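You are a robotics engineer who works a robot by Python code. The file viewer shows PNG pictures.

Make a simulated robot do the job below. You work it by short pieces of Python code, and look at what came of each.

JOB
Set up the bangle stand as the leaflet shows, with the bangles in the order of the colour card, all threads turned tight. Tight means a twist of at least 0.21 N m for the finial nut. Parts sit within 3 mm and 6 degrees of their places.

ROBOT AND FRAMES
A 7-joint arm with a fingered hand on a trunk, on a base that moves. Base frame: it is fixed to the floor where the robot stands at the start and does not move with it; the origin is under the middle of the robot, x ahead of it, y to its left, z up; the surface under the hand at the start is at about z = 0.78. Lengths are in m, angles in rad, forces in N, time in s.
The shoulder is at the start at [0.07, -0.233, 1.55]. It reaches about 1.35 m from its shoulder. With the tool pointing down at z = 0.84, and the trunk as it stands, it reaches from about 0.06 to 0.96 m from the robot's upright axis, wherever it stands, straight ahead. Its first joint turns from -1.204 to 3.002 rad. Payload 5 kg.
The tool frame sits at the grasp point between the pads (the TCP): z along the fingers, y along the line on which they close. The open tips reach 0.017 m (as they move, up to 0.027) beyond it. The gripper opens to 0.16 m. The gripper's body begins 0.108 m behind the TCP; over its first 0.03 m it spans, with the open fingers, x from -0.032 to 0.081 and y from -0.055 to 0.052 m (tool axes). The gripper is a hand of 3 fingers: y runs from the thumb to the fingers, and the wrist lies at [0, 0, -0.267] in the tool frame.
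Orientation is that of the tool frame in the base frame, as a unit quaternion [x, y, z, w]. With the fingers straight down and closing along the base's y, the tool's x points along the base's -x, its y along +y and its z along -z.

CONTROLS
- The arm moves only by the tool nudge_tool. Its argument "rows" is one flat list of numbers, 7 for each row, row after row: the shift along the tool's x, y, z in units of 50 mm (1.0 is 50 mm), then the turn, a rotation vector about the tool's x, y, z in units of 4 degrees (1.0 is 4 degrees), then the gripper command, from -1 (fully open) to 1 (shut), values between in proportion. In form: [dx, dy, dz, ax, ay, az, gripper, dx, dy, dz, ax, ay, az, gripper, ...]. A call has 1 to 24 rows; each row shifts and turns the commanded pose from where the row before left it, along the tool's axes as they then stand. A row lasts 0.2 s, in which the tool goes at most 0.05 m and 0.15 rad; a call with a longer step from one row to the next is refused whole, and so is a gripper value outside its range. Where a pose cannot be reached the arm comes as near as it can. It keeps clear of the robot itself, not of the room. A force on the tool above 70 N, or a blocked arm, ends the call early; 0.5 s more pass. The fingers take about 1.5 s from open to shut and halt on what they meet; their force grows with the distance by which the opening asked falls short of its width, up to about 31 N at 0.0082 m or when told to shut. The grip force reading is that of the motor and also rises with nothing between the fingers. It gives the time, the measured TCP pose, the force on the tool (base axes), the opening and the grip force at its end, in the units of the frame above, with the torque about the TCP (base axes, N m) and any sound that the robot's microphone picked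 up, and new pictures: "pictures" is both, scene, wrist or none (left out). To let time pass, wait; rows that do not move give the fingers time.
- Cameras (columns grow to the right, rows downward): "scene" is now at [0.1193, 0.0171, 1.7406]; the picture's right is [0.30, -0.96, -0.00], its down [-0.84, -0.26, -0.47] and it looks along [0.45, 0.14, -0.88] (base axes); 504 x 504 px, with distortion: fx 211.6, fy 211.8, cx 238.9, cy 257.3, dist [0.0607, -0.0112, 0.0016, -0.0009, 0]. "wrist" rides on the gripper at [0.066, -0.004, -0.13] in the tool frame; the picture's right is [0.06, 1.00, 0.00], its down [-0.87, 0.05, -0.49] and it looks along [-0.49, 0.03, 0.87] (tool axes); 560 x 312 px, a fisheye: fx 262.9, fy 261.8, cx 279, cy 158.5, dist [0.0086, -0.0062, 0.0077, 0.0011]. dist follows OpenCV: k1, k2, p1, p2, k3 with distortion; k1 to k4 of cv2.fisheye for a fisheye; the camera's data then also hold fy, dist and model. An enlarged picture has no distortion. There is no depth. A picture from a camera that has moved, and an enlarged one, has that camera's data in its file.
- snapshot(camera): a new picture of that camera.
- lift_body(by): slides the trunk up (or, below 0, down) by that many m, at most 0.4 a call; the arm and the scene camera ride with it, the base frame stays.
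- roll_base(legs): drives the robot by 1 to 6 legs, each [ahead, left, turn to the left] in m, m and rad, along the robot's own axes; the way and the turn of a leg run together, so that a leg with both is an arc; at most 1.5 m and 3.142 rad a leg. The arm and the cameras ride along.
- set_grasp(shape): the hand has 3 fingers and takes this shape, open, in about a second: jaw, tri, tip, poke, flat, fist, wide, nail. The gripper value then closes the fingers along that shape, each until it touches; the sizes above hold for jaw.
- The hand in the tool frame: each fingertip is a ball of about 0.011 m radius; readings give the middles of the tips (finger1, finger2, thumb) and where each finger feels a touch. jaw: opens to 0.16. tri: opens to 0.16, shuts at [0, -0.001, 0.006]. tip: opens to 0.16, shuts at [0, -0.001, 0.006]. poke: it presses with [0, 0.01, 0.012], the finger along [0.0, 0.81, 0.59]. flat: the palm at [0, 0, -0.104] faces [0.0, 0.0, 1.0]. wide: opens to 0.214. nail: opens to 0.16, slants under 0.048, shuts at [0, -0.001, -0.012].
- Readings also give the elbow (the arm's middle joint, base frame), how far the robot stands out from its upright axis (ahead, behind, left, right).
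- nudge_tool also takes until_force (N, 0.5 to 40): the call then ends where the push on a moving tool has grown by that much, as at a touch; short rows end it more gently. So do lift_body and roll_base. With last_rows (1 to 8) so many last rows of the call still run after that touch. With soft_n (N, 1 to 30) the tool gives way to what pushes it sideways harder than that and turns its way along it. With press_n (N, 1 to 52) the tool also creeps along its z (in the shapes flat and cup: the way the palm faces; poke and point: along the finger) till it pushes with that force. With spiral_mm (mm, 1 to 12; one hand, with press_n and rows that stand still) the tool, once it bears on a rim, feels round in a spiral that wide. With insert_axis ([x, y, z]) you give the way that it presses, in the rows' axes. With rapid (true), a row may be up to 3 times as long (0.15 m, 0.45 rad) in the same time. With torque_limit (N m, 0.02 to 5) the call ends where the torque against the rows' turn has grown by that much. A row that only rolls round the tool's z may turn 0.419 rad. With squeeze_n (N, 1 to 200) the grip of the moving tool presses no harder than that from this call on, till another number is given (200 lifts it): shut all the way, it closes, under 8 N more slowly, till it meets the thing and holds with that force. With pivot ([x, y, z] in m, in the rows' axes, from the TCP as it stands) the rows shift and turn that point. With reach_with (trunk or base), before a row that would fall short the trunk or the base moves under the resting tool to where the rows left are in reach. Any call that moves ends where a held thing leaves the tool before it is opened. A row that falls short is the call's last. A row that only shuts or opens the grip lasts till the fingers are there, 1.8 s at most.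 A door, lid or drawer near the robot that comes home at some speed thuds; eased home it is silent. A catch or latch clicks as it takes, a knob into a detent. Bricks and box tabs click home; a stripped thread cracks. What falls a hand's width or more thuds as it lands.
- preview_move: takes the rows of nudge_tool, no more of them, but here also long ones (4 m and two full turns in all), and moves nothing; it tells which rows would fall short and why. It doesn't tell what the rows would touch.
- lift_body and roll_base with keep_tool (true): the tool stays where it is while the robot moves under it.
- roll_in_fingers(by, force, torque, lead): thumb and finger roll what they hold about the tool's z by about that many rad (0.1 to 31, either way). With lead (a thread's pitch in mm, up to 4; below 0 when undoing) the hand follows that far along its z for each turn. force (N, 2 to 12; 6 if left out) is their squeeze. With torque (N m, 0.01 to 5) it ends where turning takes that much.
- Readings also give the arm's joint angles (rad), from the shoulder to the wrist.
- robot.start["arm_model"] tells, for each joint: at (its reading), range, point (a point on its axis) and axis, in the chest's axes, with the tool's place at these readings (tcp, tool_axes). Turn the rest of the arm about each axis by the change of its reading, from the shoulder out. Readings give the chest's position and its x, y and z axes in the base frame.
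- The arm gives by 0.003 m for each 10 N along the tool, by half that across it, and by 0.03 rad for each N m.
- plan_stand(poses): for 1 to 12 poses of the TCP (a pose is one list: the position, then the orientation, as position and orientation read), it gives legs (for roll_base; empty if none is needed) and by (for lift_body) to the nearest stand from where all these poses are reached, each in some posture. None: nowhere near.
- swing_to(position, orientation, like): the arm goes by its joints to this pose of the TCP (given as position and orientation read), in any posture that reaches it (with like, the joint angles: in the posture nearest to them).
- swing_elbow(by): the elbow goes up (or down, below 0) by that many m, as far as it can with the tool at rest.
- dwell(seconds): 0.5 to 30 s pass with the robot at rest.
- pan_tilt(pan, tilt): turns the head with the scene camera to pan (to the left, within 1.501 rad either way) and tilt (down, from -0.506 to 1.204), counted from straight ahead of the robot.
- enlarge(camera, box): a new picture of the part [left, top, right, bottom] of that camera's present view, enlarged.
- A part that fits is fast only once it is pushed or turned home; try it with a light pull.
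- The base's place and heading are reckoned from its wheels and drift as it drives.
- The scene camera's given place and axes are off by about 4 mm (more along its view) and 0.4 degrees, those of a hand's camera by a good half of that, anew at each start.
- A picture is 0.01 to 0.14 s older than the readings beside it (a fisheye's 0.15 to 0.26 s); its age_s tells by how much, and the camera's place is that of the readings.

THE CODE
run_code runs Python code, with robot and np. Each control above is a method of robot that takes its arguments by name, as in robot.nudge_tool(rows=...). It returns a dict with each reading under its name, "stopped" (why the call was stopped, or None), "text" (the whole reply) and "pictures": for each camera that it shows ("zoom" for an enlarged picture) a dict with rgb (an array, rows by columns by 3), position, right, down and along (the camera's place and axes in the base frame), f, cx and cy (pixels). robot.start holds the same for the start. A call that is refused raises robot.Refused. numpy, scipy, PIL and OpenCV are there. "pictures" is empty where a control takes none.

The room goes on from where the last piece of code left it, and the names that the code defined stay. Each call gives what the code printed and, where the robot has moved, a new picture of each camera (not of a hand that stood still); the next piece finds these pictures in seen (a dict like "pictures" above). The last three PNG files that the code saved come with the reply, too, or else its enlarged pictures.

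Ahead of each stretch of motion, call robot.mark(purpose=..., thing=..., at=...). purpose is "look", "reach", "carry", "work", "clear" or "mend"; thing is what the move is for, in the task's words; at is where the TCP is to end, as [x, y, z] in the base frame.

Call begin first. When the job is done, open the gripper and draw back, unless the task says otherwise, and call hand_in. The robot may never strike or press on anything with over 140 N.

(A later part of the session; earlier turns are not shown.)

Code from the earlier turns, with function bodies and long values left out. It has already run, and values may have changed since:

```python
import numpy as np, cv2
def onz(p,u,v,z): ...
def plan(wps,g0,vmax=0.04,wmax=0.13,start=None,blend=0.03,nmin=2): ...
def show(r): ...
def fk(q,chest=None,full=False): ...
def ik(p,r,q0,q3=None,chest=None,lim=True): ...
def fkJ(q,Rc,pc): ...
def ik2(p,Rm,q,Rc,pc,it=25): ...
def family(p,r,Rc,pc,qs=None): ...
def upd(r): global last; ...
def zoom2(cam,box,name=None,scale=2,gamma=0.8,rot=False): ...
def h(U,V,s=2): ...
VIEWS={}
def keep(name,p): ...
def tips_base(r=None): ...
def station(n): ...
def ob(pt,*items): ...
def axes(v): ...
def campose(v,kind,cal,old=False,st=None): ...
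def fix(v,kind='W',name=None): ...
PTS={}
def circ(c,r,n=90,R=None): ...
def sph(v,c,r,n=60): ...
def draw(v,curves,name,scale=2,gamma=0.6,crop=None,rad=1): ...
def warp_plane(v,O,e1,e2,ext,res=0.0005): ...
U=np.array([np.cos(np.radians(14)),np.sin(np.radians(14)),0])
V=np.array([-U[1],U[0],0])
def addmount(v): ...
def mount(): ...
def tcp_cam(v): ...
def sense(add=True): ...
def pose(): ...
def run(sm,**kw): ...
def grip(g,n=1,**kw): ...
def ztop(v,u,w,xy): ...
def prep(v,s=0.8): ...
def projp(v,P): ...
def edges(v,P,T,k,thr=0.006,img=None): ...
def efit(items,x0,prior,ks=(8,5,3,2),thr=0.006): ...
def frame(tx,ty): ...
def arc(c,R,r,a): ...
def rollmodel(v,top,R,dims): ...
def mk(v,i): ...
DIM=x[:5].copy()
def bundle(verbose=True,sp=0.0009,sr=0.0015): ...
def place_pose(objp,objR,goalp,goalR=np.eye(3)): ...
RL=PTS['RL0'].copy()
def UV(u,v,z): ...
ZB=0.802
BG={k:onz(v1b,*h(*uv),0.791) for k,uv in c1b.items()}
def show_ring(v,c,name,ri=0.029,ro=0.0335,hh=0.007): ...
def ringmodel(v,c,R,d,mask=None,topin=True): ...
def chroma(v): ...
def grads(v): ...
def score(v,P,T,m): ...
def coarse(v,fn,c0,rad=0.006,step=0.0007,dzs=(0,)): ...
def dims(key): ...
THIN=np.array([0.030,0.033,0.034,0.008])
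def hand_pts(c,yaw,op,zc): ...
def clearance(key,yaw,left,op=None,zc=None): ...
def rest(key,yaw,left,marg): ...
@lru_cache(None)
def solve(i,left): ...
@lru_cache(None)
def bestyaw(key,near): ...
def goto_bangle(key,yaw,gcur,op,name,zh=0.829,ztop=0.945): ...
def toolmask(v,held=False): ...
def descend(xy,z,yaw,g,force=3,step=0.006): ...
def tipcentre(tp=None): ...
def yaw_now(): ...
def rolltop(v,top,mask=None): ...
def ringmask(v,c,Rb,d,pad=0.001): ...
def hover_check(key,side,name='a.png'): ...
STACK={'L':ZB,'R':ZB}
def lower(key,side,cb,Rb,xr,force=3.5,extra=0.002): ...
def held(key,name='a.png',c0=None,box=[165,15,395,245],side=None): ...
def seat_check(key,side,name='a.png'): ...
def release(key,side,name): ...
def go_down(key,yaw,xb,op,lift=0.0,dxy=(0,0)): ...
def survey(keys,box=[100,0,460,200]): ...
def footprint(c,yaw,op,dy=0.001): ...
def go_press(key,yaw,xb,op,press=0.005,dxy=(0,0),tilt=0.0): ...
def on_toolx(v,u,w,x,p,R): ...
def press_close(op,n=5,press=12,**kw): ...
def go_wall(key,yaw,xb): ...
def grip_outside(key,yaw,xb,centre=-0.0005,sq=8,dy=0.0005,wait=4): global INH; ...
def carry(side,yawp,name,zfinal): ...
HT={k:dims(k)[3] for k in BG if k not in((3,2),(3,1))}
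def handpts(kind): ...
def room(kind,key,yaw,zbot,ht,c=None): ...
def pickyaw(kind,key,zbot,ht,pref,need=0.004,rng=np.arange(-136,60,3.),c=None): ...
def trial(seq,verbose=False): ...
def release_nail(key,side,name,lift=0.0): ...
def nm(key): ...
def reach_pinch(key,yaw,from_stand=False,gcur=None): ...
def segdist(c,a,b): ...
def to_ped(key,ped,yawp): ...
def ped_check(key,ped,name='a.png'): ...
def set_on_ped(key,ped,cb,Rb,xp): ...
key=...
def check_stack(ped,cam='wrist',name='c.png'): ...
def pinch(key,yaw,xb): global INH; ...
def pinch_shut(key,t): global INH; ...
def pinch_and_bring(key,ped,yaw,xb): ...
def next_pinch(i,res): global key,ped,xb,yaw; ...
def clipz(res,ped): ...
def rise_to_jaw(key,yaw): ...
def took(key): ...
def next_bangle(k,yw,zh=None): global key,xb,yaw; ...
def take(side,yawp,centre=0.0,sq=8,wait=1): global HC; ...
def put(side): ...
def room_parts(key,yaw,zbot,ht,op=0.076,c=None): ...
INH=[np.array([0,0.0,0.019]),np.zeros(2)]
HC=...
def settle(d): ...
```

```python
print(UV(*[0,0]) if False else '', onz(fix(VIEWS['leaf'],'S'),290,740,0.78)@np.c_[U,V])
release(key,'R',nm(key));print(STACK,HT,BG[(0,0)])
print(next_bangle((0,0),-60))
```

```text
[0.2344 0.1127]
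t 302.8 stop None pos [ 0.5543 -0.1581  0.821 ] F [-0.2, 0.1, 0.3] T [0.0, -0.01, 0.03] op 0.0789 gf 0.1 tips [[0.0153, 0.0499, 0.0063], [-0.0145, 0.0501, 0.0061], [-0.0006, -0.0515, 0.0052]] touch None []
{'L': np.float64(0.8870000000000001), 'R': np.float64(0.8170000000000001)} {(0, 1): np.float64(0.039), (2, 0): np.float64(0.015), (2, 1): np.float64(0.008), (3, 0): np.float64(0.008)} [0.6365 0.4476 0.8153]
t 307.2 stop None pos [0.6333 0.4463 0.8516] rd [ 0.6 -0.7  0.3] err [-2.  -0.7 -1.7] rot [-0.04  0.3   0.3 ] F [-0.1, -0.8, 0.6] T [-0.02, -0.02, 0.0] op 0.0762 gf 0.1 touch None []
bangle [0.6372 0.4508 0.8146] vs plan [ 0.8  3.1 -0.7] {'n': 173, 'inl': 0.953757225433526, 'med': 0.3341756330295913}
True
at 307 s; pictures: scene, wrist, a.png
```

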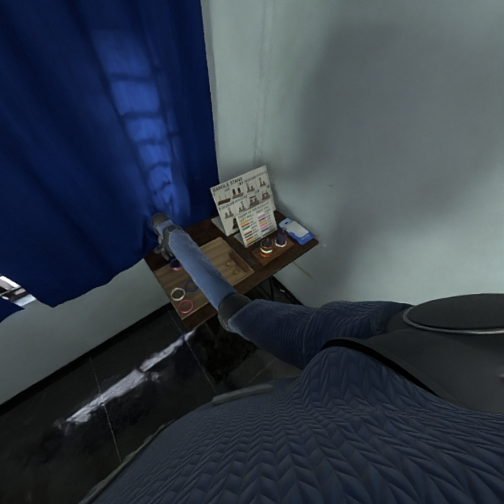

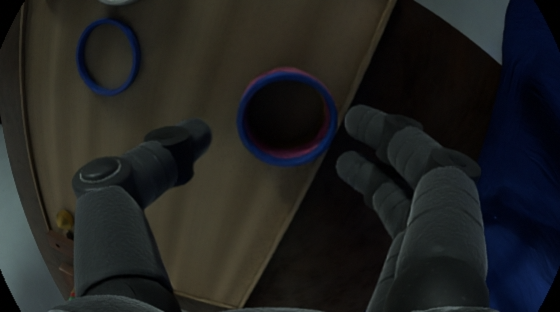

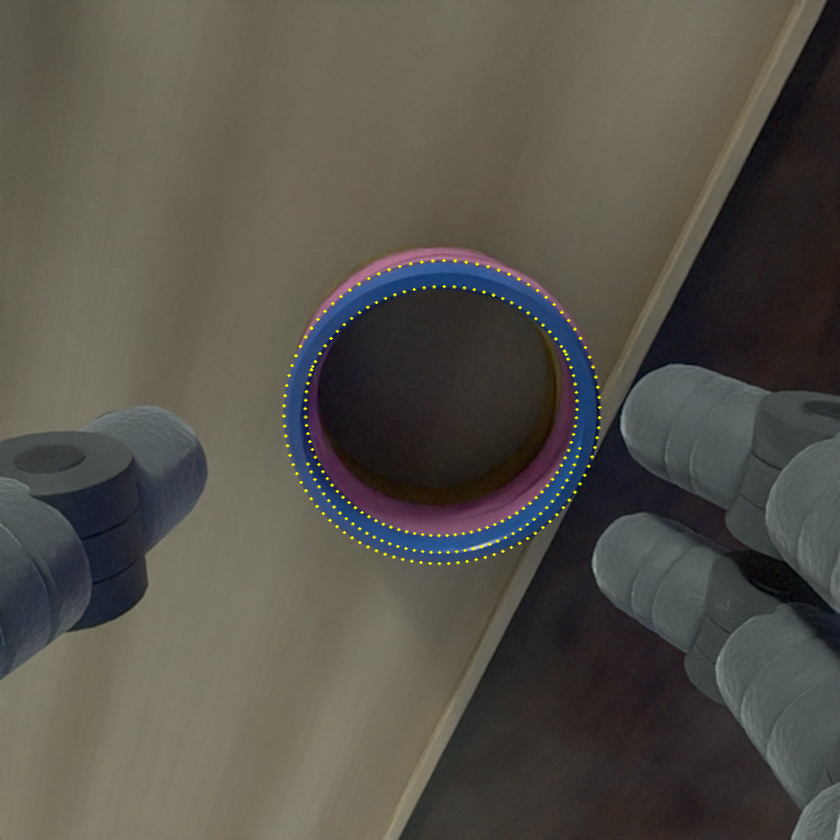

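```python
print(take('R',-60,centre=0.0005,sq=8,wait=2))
```

```text
t 308.8 stop None pos [0.6387 0.4515 0.8287] rd [-1.   0.6 -0.3] err [ 1.8  1.  -0.4] rot [-0.17 -0.06 -0.21] F [-0.4, 0.5, -0.5] T [0.0, 0.0, 0.04] op 0.0762 gf 0.0 touch None []
t 310.1 stop None pos [0.6388 0.4515 0.8288] F [0.3, -0.6, 0.4] T [0.0, 0.01, 0.04] op 0.0601 gf 8.0 tips [[0.0147, 0.0391, 0.006], [-0.0153, 0.0422, 0.0057], [0.0001, -0.0414, 0.0057]] touch [[0.0117, 0.0314, 0.0062], [-0.0136, 0.0338, 0.0059], [-0.0003, -0.0321, 0.004]] []
held [0.6392 0.4494 0.8162] in tool [-2.  -0.7 12.6] tilt 0.7 [ 0.7 -0.1] {'n': 160, 'inl': 0.925, 'med': 0.3384683011097639}
tips over the top edge (mm) [-1.4 -1.1 -1.1]
t 315.0 stop None pos [ 0.5528 -0.156   0.9141] rd [-0.9 -0.2 -0.2] err [-0.5  0.3  0. ] rot [-0.12 -0.21 -0.27] F [-0.5, 0.1, -0.1] T [0.0, 0.03, 0.05] op 0.0591 gf 7.5 touch [[0.0106, 0.0315, 0.0063], [-0.0139, 0.0341, 0.0053], [-0.0008, -0.0316, 0.0054]] []
held [ 0.5546 -0.158   0.9004] in tool [-2.6  0.5 13.7] tilt 1.0 [0.2 0.8] {'n': 152, 'inl': 0.8618421052631579, 'med': 0.3329341365624019}
roll [ 0.555  -0.1576  0.8943] vs [1.3 0.8 0.1] {'n': 76, 'inl': 0.9868421052631579, 'med': 0.09920765752095645} offset [ 0.4  0.4 -6.1]
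True
at 315 s; pictures: scene, wrist, b.png, a.png
```

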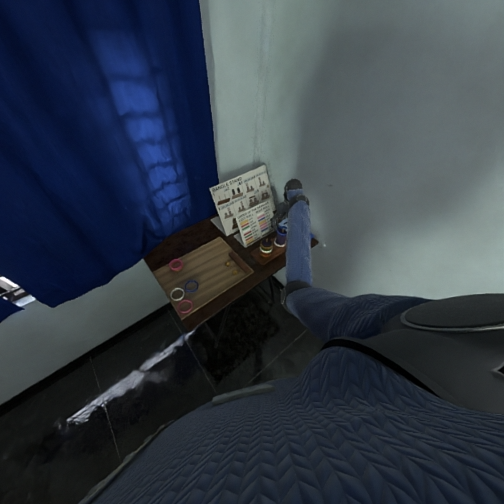

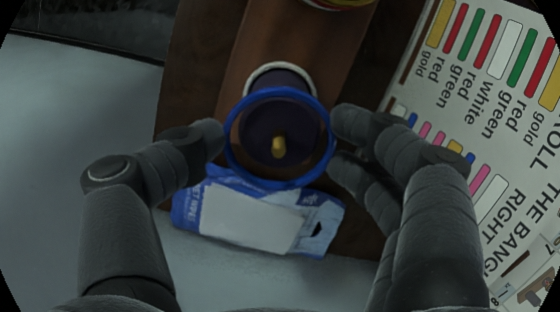

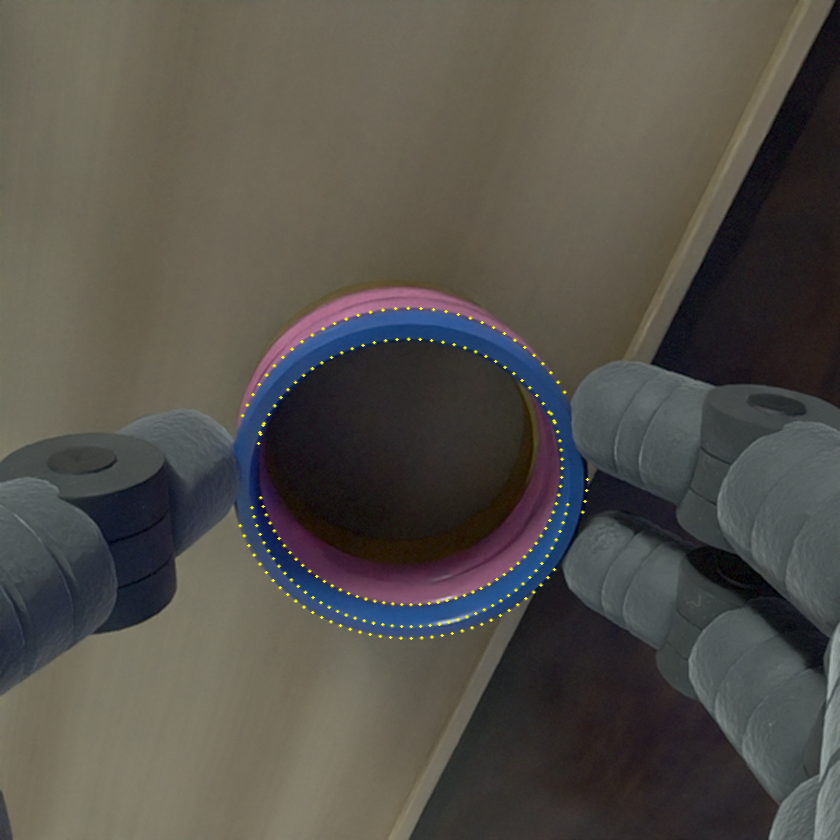

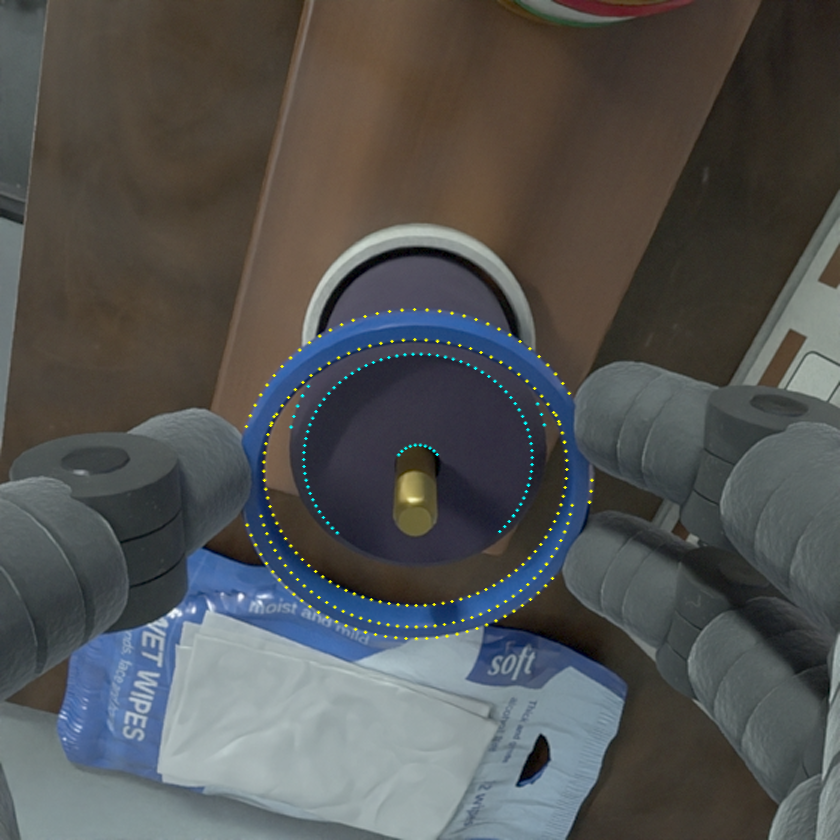

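```python
ok=put('R');print(ok)
if ok:
    release(key,'R',nm(key));print(STACK,HT)
    BG[(0,2)][:2]=[0.6368,0.4490]
    print(next_bangle((0,2),-60))
```

```text
t 319.1 stop None pos [ 0.5523 -0.155   0.8294] rd [0.4 1.3 0.5] err [-0.9  0.5 -0.1] rot [0.1  0.13 0.63] F [-0.8, -0.2, -0.5] T [0.02, 0.04, 0.0] op 0.0591 gf 7.5 touch [[0.0116, 0.0311, 0.0067], [-0.0137, 0.0339, 0.0067], [-0.0011, -0.032, 0.0049]] []
short of the expected seat by -1.6 mm
roll [ 0.5527 -0.1584  0.8931] {'n': 96, 'inl': 0.9791666666666666, 'med': 0.14753398316957628} bangle off its seat (mm) [ 1.4  1.4 -0.3]
along the ray to its seat [1.3 1.5 0. ]
False
at 319 s; pictures: scene, wrist, b.png
```

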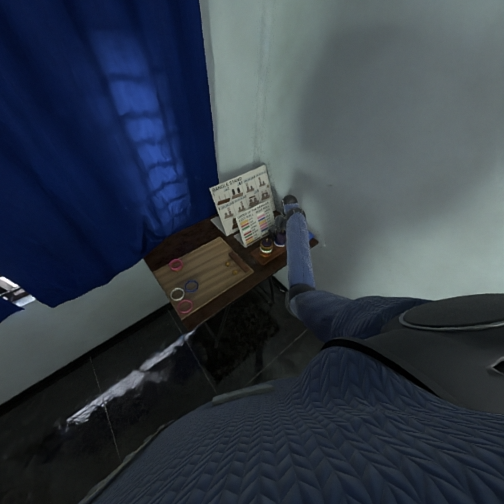

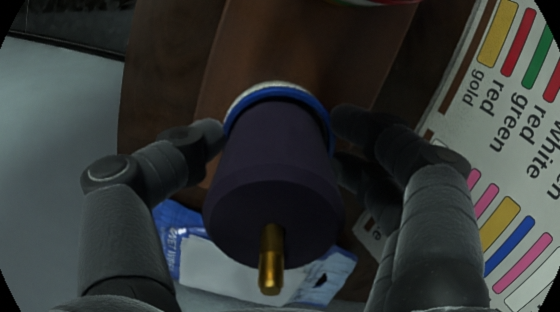

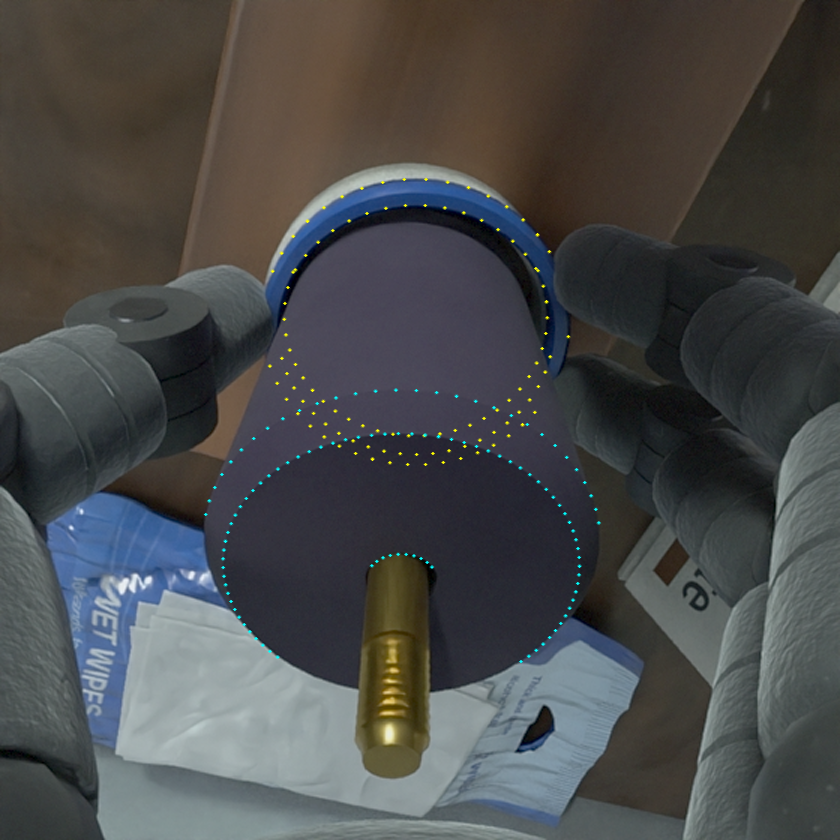

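```python
def seated(side):
    off=seat_check(key,side,'b.png')
    p,R=pose();ray=R.apply(INH[0]-np.array([0.066,-0.004,-0.13]));o2=off-ray*off[2]/ray[2]
    return off,o2
def put(side):
    cb,Rb,xr,i1,i2=HC
    if side=='R': xr=xr-[0.0004,0.0002,0]
    r,short=lower(key,side,cb,Rb,xr,extra=0.0015)
    off,o2=seated(side);print('along the ray to its seat',(o2*1000).round(1))
    if short>0.003 or off[2]>0.004: return False
    e=(off+o2)/2+([0.0004,0.0002,0] if side=='R' else [0,0,0])
    if np.linalg.norm(e[:2])>0.0018 or off[2]>0.0015:
        settle([-e[0],-e[1],-max(off[2],0)-0.0003]);off,o2=seated(side);e=(off+o2)/2
    return np.linalg.norm(e[:2])<0.0019 and off[2]<0.002
settle([-0.0016,-0.0015,-0.0006]);off,o2=seated('R')
if np.linalg.norm(o2[:2])<0.0016:
    release(key,'R',nm(key));print(STACK,HT)
    BG[(0,2)][:2]=[0.6368,0.4490]
    print(next_bangle((0,2),-60))
```

```text
t 319.7 stop None pos [ 0.5519 -0.157   0.829 ] rd [ 0.4 -0.1  0.2] err [ 1.2 -0.5  0.2] rot [-0.05 -0.14 -0.08] F [-0.3, -0.7, 0.3] T [0.0, -0.01, 0.0] op 0.0591 gf 8.2 touch [[0.0111, 0.0309, 0.0059], [-0.0137, 0.0342, 0.0062], [-0.0008, -0.0324, 0.0054]] []
roll [ 0.554  -0.1588  0.8934] {'n': 92, 'inl': 0.9456521739130435, 'med': 0.16956429110966767} bangle off its seat (mm) [-0.3 -0.2 -0.9]
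t 320.9 stop None pos [ 0.5521 -0.1568  0.829 ] F [-0.7, -0.6, -0.1] T [-0.02, 0.02, 0.02] op 0.0792 gf 0.1 tips [[0.0148, 0.0498, 0.0064], [-0.0144, 0.0497, 0.0064], [0.0002, -0.0516, 0.0045]] touch None []
{'L': np.float64(0.8870000000000001), 'R': np.float64(0.8250000000000001)} {(0, 1): np.float64(0.031), (2, 0): np.float64(0.015), (2, 1): np.float64(0.008), (3, 0): np.float64(0.008)}
t 325.3 stop None pos [0.6345 0.4469 0.8436] rd [ 0.1 -0.9  0.9] err [-1.2 -1.5 -1.7] rot [ 0.28  0.34 -0.29] F [-0.9, 0.9, -0.1] T [-0.05, 0.0, 0.03] op 0.0765 gf 0.0 touch None []
bangle [0.6387 0.451  0.8063] vs plan [ 1.9  2.  -1. ] {'n': 162, 'inl': 0.8333333333333334, 'med': 0.43572467564609124}
True
at 325 s; pictures: scene, wrist, b.png, a.png
```

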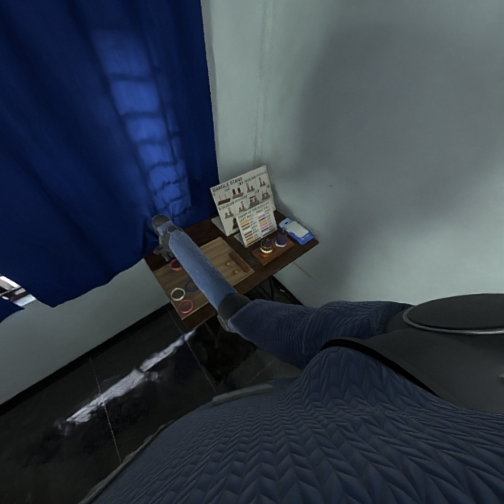

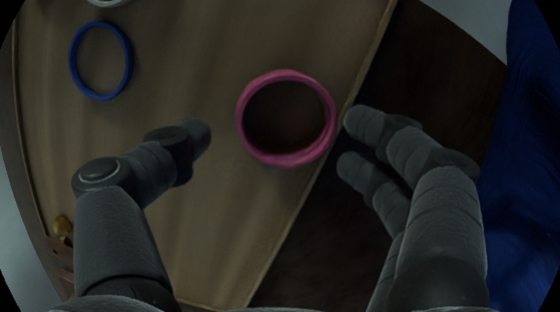

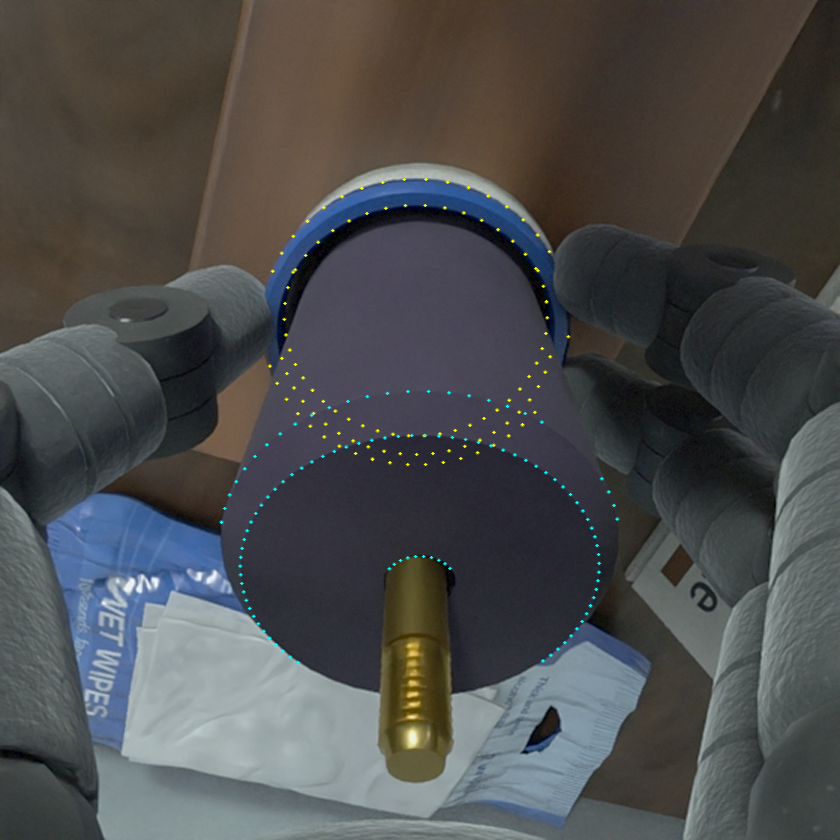

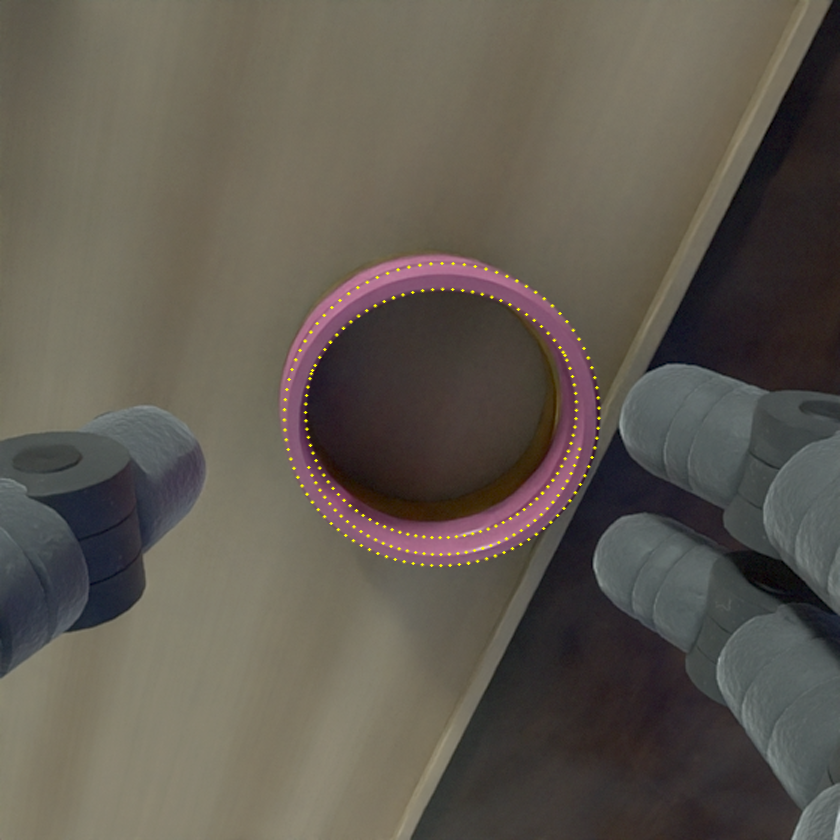

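```python
print(take('R',-60,centre=0.001,sq=8,wait=2))
```

```text
t 326.8 stop None pos [0.6412 0.4508 0.8218] rd [-0.6 -1.   1.7] err [2.9 0.  0.5] rot [ 0.   -0.33  0.25] F [-0.3, 0.0, 0.8] T [0.01, -0.01, 0.02] op 0.0765 gf 0.0 touch None []
t 328.3 stop None pos [0.6412 0.4507 0.8221] F [0.6, 0.2, 0.2] T [-0.01, 0.01, -0.03] op 0.0598 gf 8.0 tips [[0.0151, 0.0409, 0.0061], [-0.0153, 0.0402, 0.0058], [0.0003, -0.0403, 0.0055]] touch [[0.0109, 0.0331, 0.0082], [-0.0111, 0.0325, 0.0079], [0.0001, -0.0316, 0.0062]] []
held [0.6412 0.4508 0.8062] in tool [ 0.1  0.  16. ] tilt 1.7 [1.9 0.5] {'n': 156, 'inl': 0.8653846153846154, 'med': 0.406698747744665}
tips over the top edge (mm) [1.9 2.2 2.5]
t 333.3 stop None pos [ 0.551  -0.1551  0.9206] rd [ 0.1 -2.5 -1.9] err [-2.8  3.4  3.1] rot [-0.06  0.13 -0.04] F [-0.4, 0.6, -0.2] T [-0.02, 0.01, -0.02] op 0.0593 gf 8.0 touch [[0.0117, 0.0326, 0.0077], [-0.0108, 0.0327, 0.0074], [-0.0002, -0.0327, 0.0056]] []
held [ 0.5508 -0.1547  0.905 ] in tool [ 0.4  0.1 15.6] tilt 1.6 [1.4 0.2] {'n': 180, 'inl': 0.9111111111111111, 'med': 0.3419634361106094}
roll [ 0.5547 -0.1566  0.8925] vs [ 1.   1.8 -1.7] {'n': 86, 'inl': 0.9883720930232558, 'med': 0.09280636623136981} offset [  3.9  -1.9 -12.5]
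True
at 333 s; pictures: scene, wrist, b.png, a.png
```

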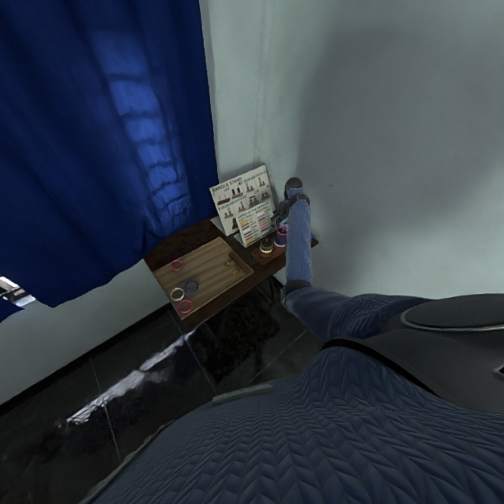

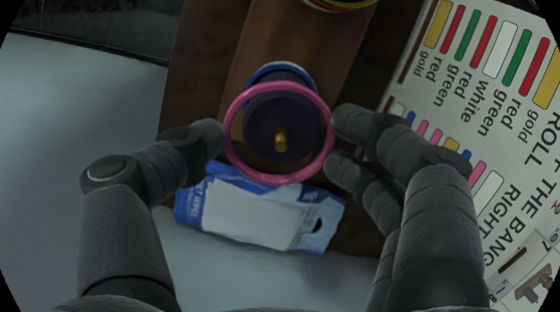

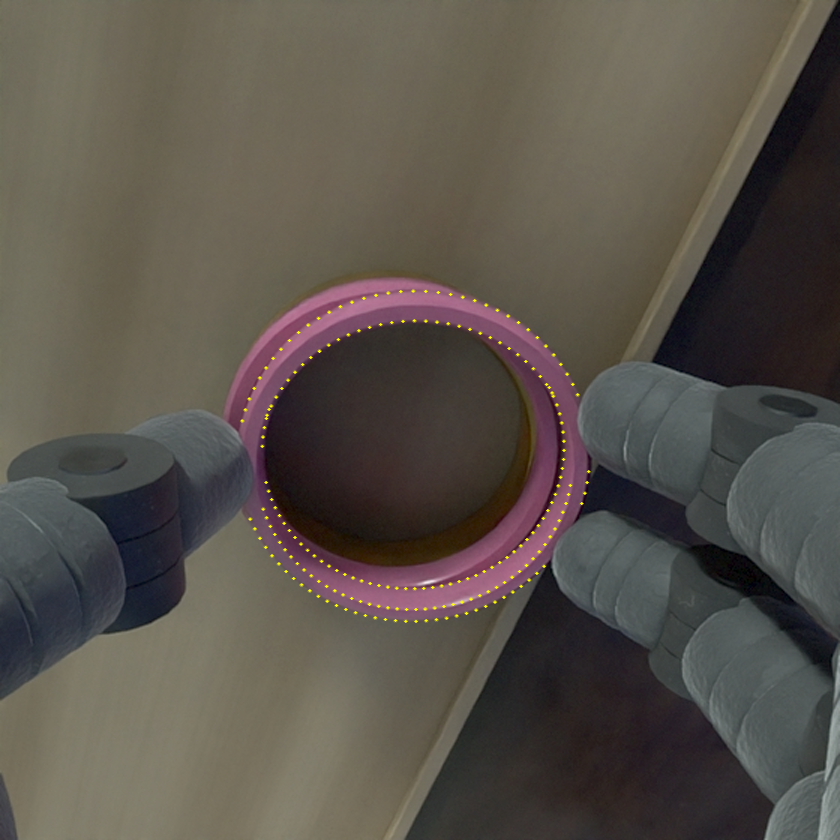

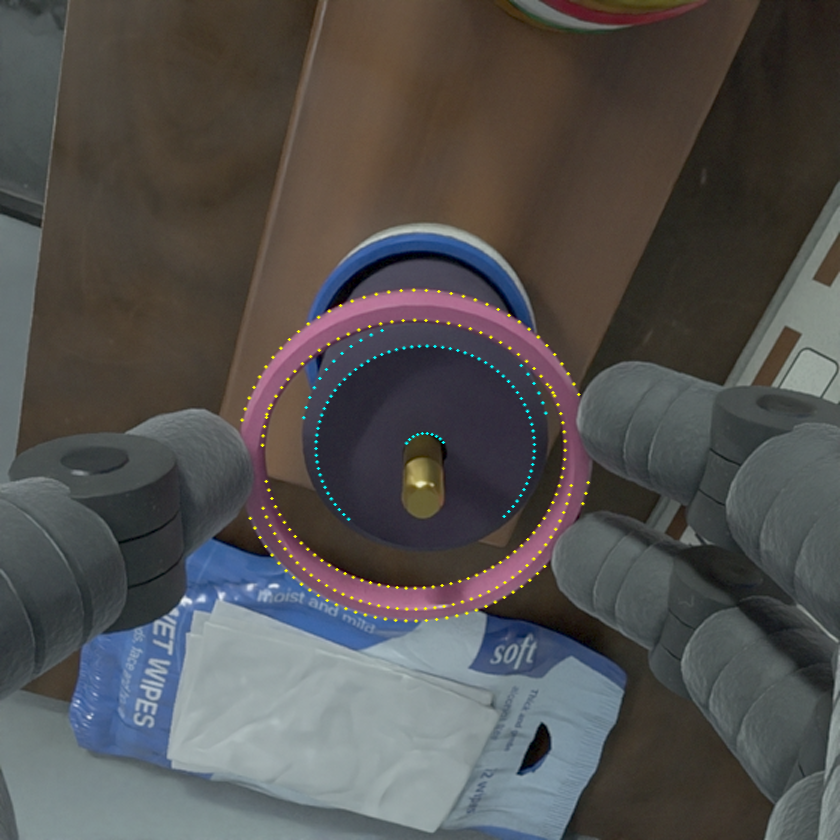

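```python
def rollmask(v,top,r=0.0280,z0=0.0,z1=0.092):
    def m(P):
        o=v['position'];ok=np.ones(len(P),bool)
        for z in np.arange(z0,z1,0.004):
            t=(top[2]-z-o[2])/(P[:,2]-o[2]);Q=o+t[:,None]*(P-o)
            ok&=~((np.linalg.norm(Q[:,:2]-top[:2],axis=1)<r)&(t<1))
        return ok
    return m
def top_on_roll(side,xr,k,held_ring=None,box=[225,55,335,165],name='a.png'):
    v=fix(keep('tmp2',zoom2('wrist',box)),'W');d=dims(k);rm=rollmask(v,xr);tm=toolmask(v)
    hm=ringmask(v,*held_ring) if held_ring else (lambda P:np.ones(len(P),bool))
    m=lambda P:rm(P)&tm(P)&hm(P)
    c0=np.r_[xr[:2],xr[2]-DIM[4]+STACK[side]-ZB-d[3]]
    x,info=efit([(v,lambda x:ringmodel(v,x,np.eye(3),d,m))],c0,[.002,.002,.0002],ks=(16,10,6,4))
    print(nm(k),'off the axis',((x-c0)*1000).round(1),info)
    P,T,kk=ringmodel(v,x,np.eye(3),d,m);P0,T,k0=ringmodel(v,c0,np.eye(3),d,m)
    draw(v,[P[kk],P0[k0]],name,scale=1.5)
top_on_roll('R',HC[2],(0,0),(HC[0],HC[1],THIN))
```

```text
blue bangle off the axis [-0.7 -1.  -1.2] {'n': 68, 'inl': 0.9411764705882353, 'med': 0.3284472186808592}
at 333 s; pictures: a.png
```

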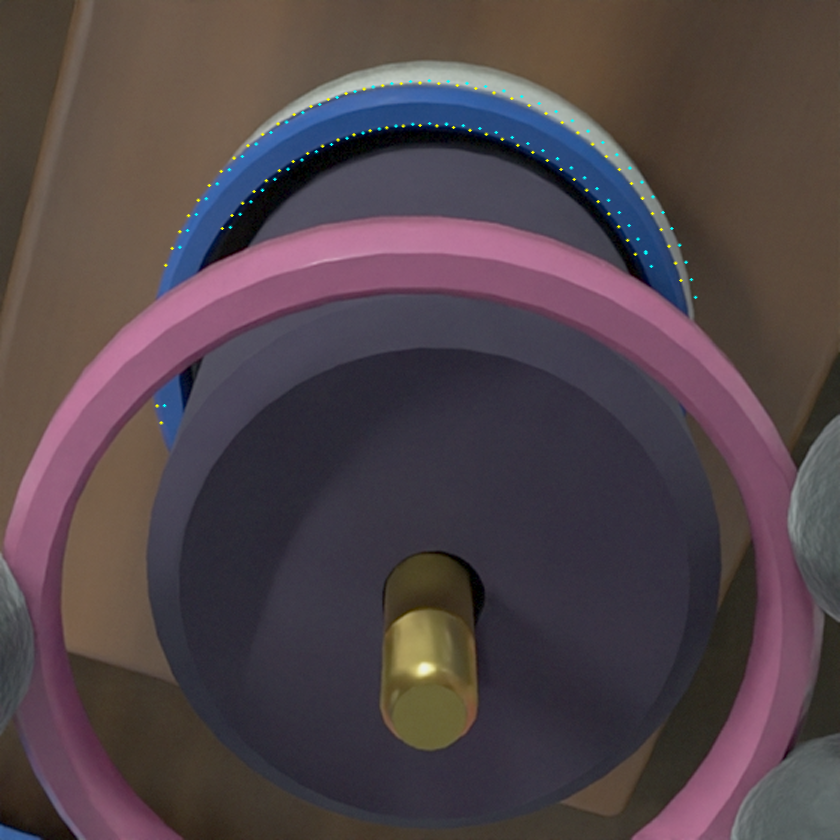

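```python
ok=put('R');print(ok)
if ok:
    release(key,'R',nm(key));print(STACK,HT)
    BG[(2,2)][:2]=[0.6375,0.4495]
    print(next_bangle((2,2),-60))
```

```text
t 337.4 stop None pos [ 0.5544 -0.1595  0.8371] rd [-0.2  0.8  0.9] err [ 0.3 -2.1 -0.3] rot [-0.28  0.05 -0.12] F [0.9, -0.1, 2.2] T [0.03, 0.01, -0.02] op 0.0593 gf 8.3 touch [[0.0116, 0.0341, 0.0085], [-0.0111, 0.0331, 0.0079], [0.0004, -0.0313, 0.0052]] []
short of the expected seat by -1.8 mm
roll [ 0.5538 -0.157   0.8914] {'n': 74, 'inl': 0.9594594594594594, 'med': 0.1236987853966306} bangle off its seat (mm) [ 0.8 -1.9 -0.7]
along the ray to its seat [ 0.6 -1.6  0. ]
t 338.2 stop None pos [ 0.5554 -0.1587  0.8395] rd [-1.8  1.4 -0.7] err [ 2.1 -0.8  2.7] rot [ 0.    0.05 -0.07] F [0.5, 0.0, 3.2] T [-0.01, -0.02, 0.03] op 0.0593 gf 8.1 touch [[0.0107, 0.0331, 0.0069], [-0.0105, 0.0334, 0.0077], [-0.0002, -0.0327, 0.0061]] []
roll [ 0.5562 -0.1581  0.8941] {'n': 74, 'inl': 1.0, 'med': 0.13115262010584833} bangle off its seat (mm) [-0.6 -0.  -1. ]
True
t 339.3 stop None pos [ 0.5527 -0.1581  0.8363] F [-0.5, 0.0, 0.7] T [-0.01, 0.02, 0.0] op 0.0788 gf 0.0 tips [[0.0148, 0.0508, 0.006], [-0.0157, 0.0498, 0.0067], [0.0005, -0.0517, 0.0048]] touch None []
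{'L': np.float64(0.8870000000000001), 'R': np.float64(0.8330000000000001)} {(0, 1): np.float64(0.023), (2, 0): np.float64(0.015), (2, 1): np.float64(0.008), (3, 0): np.float64(0.008)}
t 343.7 stop None pos [0.6375 0.4496 0.8366] rd [-0.1 -0.2 -0.3] err [ 1.1  0.8 -0.7] rot [-0.33  0.03  0.15] F [0.3, -0.6, 0.9] T [0.01, -0.03, 0.0] op 0.076 gf 0.0 touch None []
bangle [0.6372 0.4496 0.797 ] vs plan [-0.3  0.1 -2.3] {'n': 172, 'inl': 0.8953488372093024, 'med': 0.2905928856288605}
True
at 344 s; pictures: scene, wrist, b.png, a.png
```

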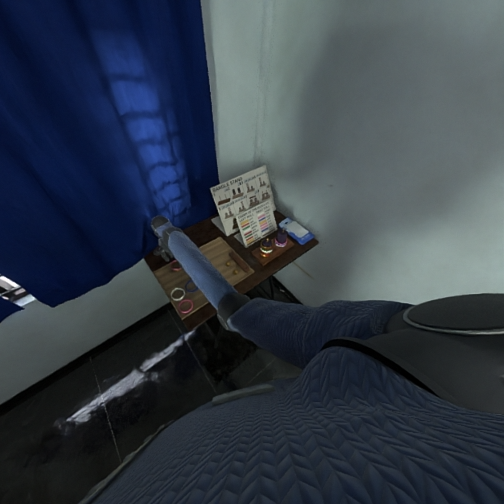

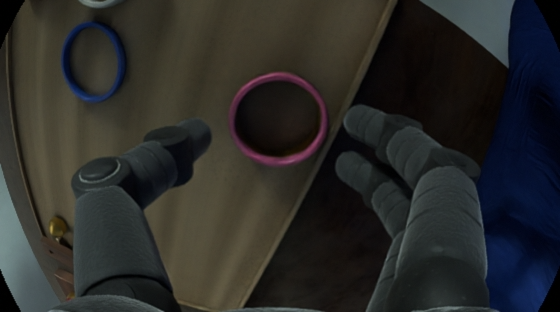

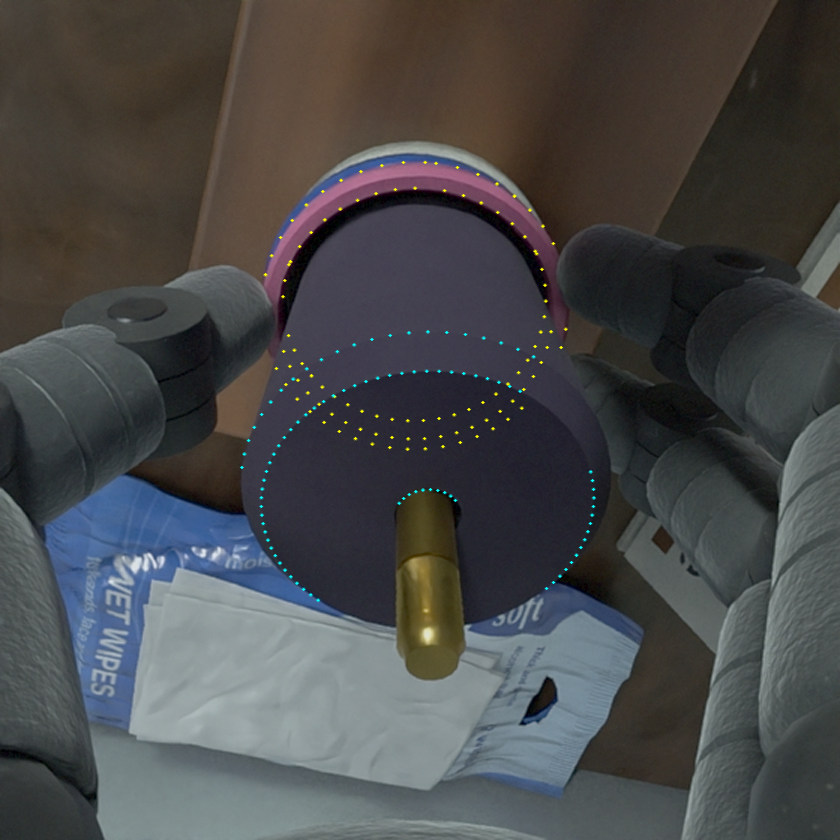

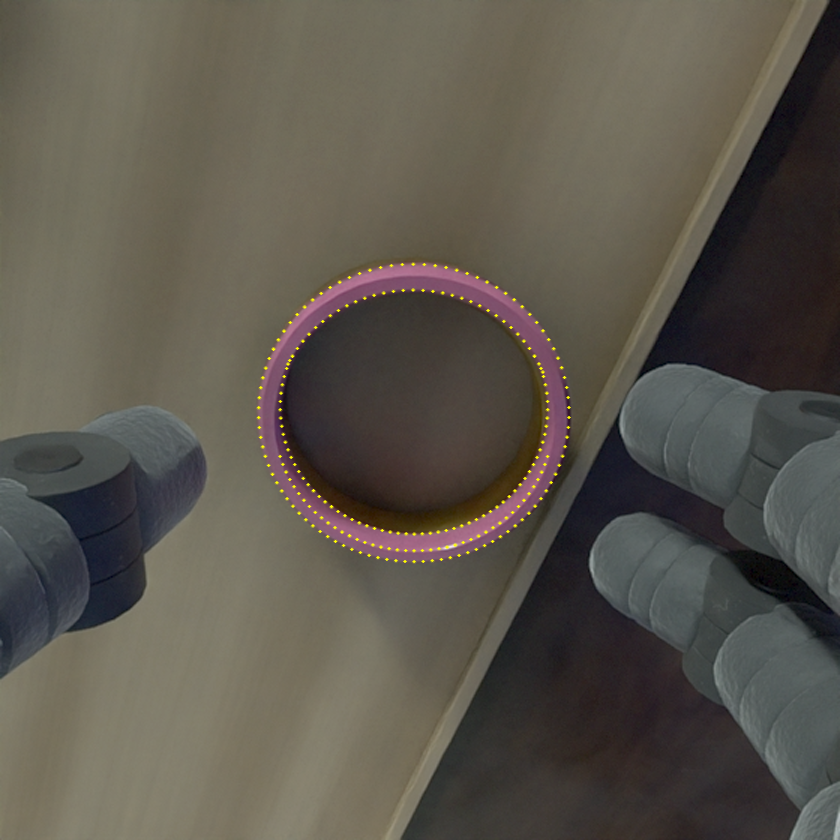

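```python
print(take('R',-60,centre=0.0005,sq=8,wait=1))
```

```text
t 345.3 stop None pos [0.6348 0.4485 0.8125] rd [-0.1  0.7 -1.7] err [-2.  -0.8  1. ] rot [ 0.29 -0.1   0.14] F [-0.5, -0.2, 0.2] T [0.03, -0.03, 0.01] op 0.076 gf 0.1 touch None []
t 346.7 stop None pos [0.6348 0.4485 0.8127] F [0.6, -0.4, -0.4] T [-0.02, -0.01, -0.01] op 0.0598 gf 8.2 tips [[0.0157, 0.0398, 0.0063], [-0.0147, 0.0417, 0.0057], [0.0002, -0.0406, 0.0054]] touch [[0.0115, 0.0313, 0.0062], [-0.0111, 0.0344, 0.0066], [-0.0002, -0.0315, 0.0046]] []
held [0.6355 0.4475 0.799 ] in tool [-1.3  0.1 13.7] tilt 0.2 [0.4 0.3] {'n': 174, 'inl': 0.867816091954023, 'med': 0.3499182218600555}
tips over the top edge (mm) [-0.6 -0.   0.3]
t 351.7 stop None pos [ 0.5518 -0.1542  0.9175] rd [ 0.5 -0.1  0.4] err [-1.2  3.1  2.3] rot [ 0.15 -0.06 -0.24] F [-0.2, -0.1, 0.1] T [-0.01, -0.02, 0.02] op 0.06 gf 8.0 touch [[0.011, 0.032, 0.0061], [-0.0114, 0.034, 0.0061], [0.0, -0.0323, 0.0054]] []
held [ 0.5525 -0.155   0.9045] in tool [-1.1  0.1 13. ] tilt 0.7 [0.8 0.1] {'n': 171, 'inl': 0.8888888888888888, 'med': 0.3915666436616232}
roll [ 0.5537 -0.1576  0.8922] vs [-0.   0.8 -2. ] {'n': 82, 'inl': 0.975609756097561, 'med': 0.09970818043195526} offset [  1.2  -2.6 -12.3]
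True
at 352 s; pictures: scene, wrist, b.png, a.png
```

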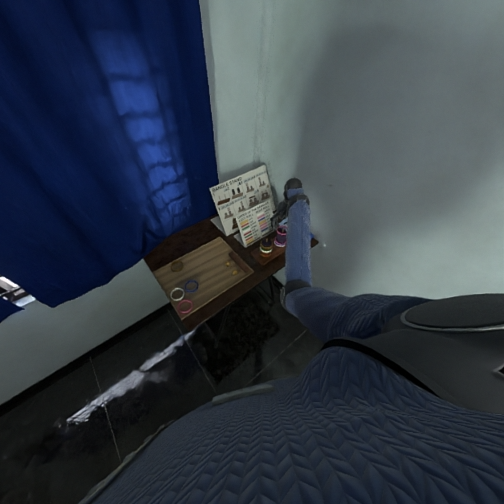

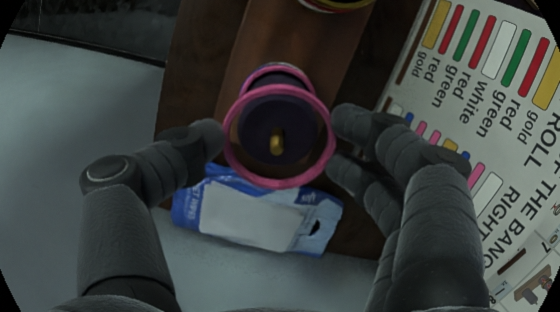

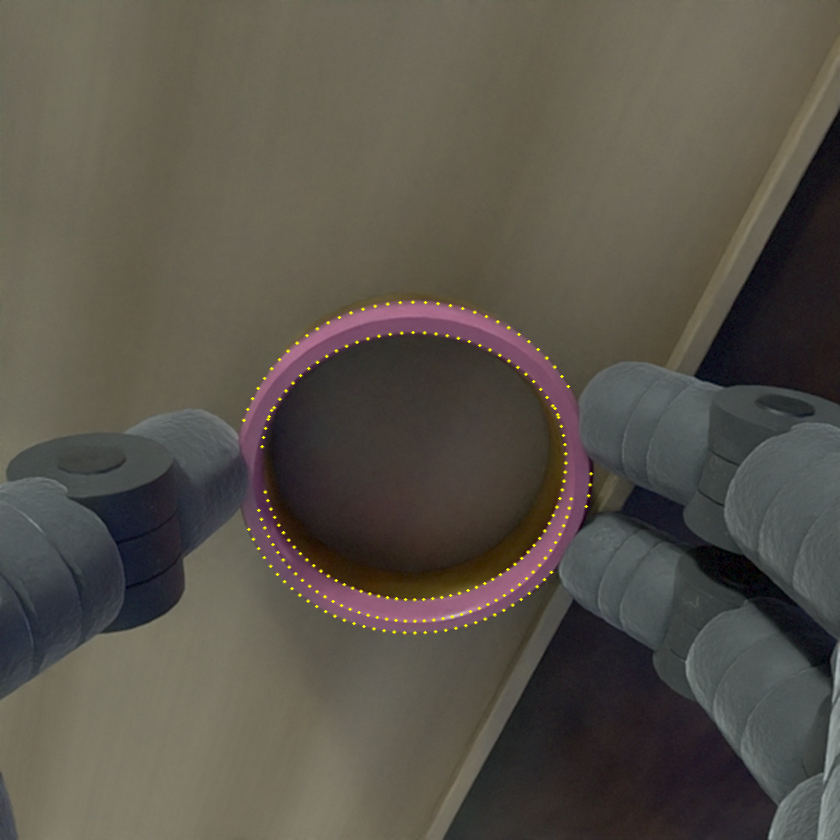

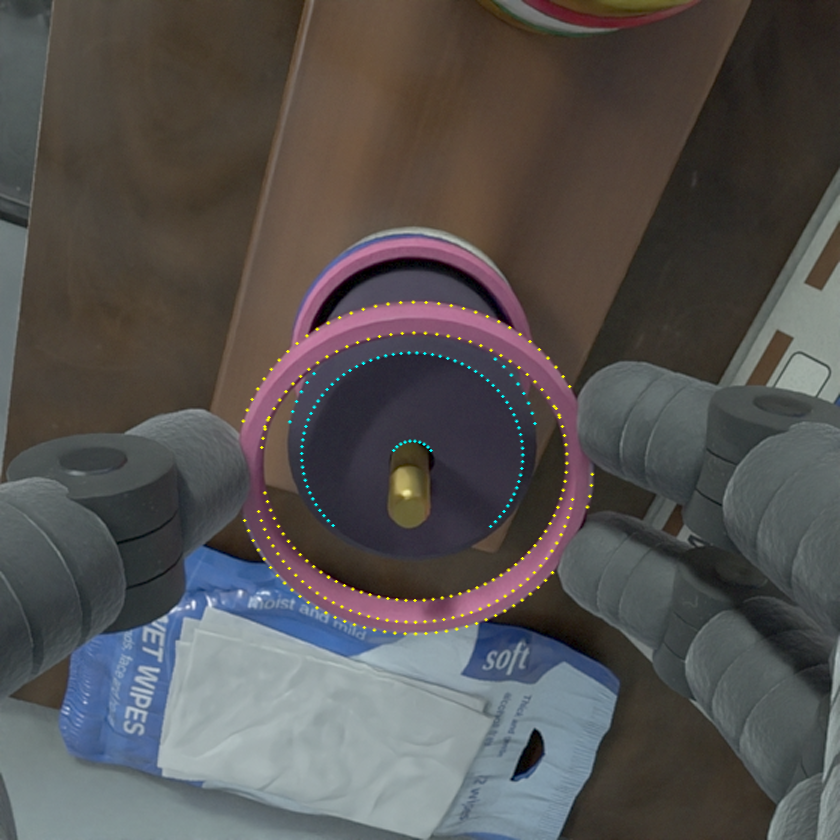

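```python
ok=put('R');print(ok)
if ok:
    release(key,'R',nm(key));print(STACK,HT)
    BG[(0,1)][:2]=[0.6358,0.4480]
    print(next_bangle((0,1),0))
```

```text
t 355.3 stop None pos [ 0.5533 -0.1585  0.8435] rd [-0.1 -0.1  0.6] err [ 0.7 -1.5  0.9] rot [-0.02 -0.11  0.06] F [-1.2, -0.6, 2.0] T [0.03, -0.07, -0.01] op 0.06 gf 7.8 touch [[0.0111, 0.0322, 0.0056], [-0.0106, 0.0334, 0.006], [0.0002, -0.0317, 0.0045]] []
short of the expected seat by -0.6 mm
roll [ 0.5542 -0.1581  0.8927] {'n': 79, 'inl': 0.8987341772151899, 'med': 0.1410281135873821} bangle off its seat (mm) [-0.2 -1.2 -1. ]
along the ray to its seat [-0.5 -0.8  0. ]
True
t 356.4 stop None pos [ 0.5528 -0.1593  0.8419] F [-0.1, 0.5, 0.3] T [-0.01, 0.03, -0.03] op 0.0787 gf 0.0 tips [[0.0143, 0.0505, 0.0051], [-0.0147, 0.0499, 0.0063], [0.0, -0.0529, 0.0056]] touch None []
{'L': np.float64(0.8870000000000001), 'R': np.float64(0.8410000000000001)} {(0, 1): np.float64(0.015), (2, 0): np.float64(0.015), (2, 1): np.float64(0.008), (3, 0): np.float64(0.008)}
t 360.8 stop None pos [0.6339 0.4477 0.8257] rd [ 0.2 -0.6  0.8] err [-1.9  1.  -3.6] rot [-0.69  0.27  0.08] F [0.1, 0.7, 0.1] T [0.02, 0.0, -0.01] op 0.0762 gf 0.1 touch None []
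bangle [0.637  0.4473 0.7831] vs plan [ 1.2 -0.7 -1.2] {'n': 174, 'inl': 0.8160919540229885, 'med': 0.4690152930619902}
True
at 361 s; pictures: scene, wrist, b.png, a.png
```

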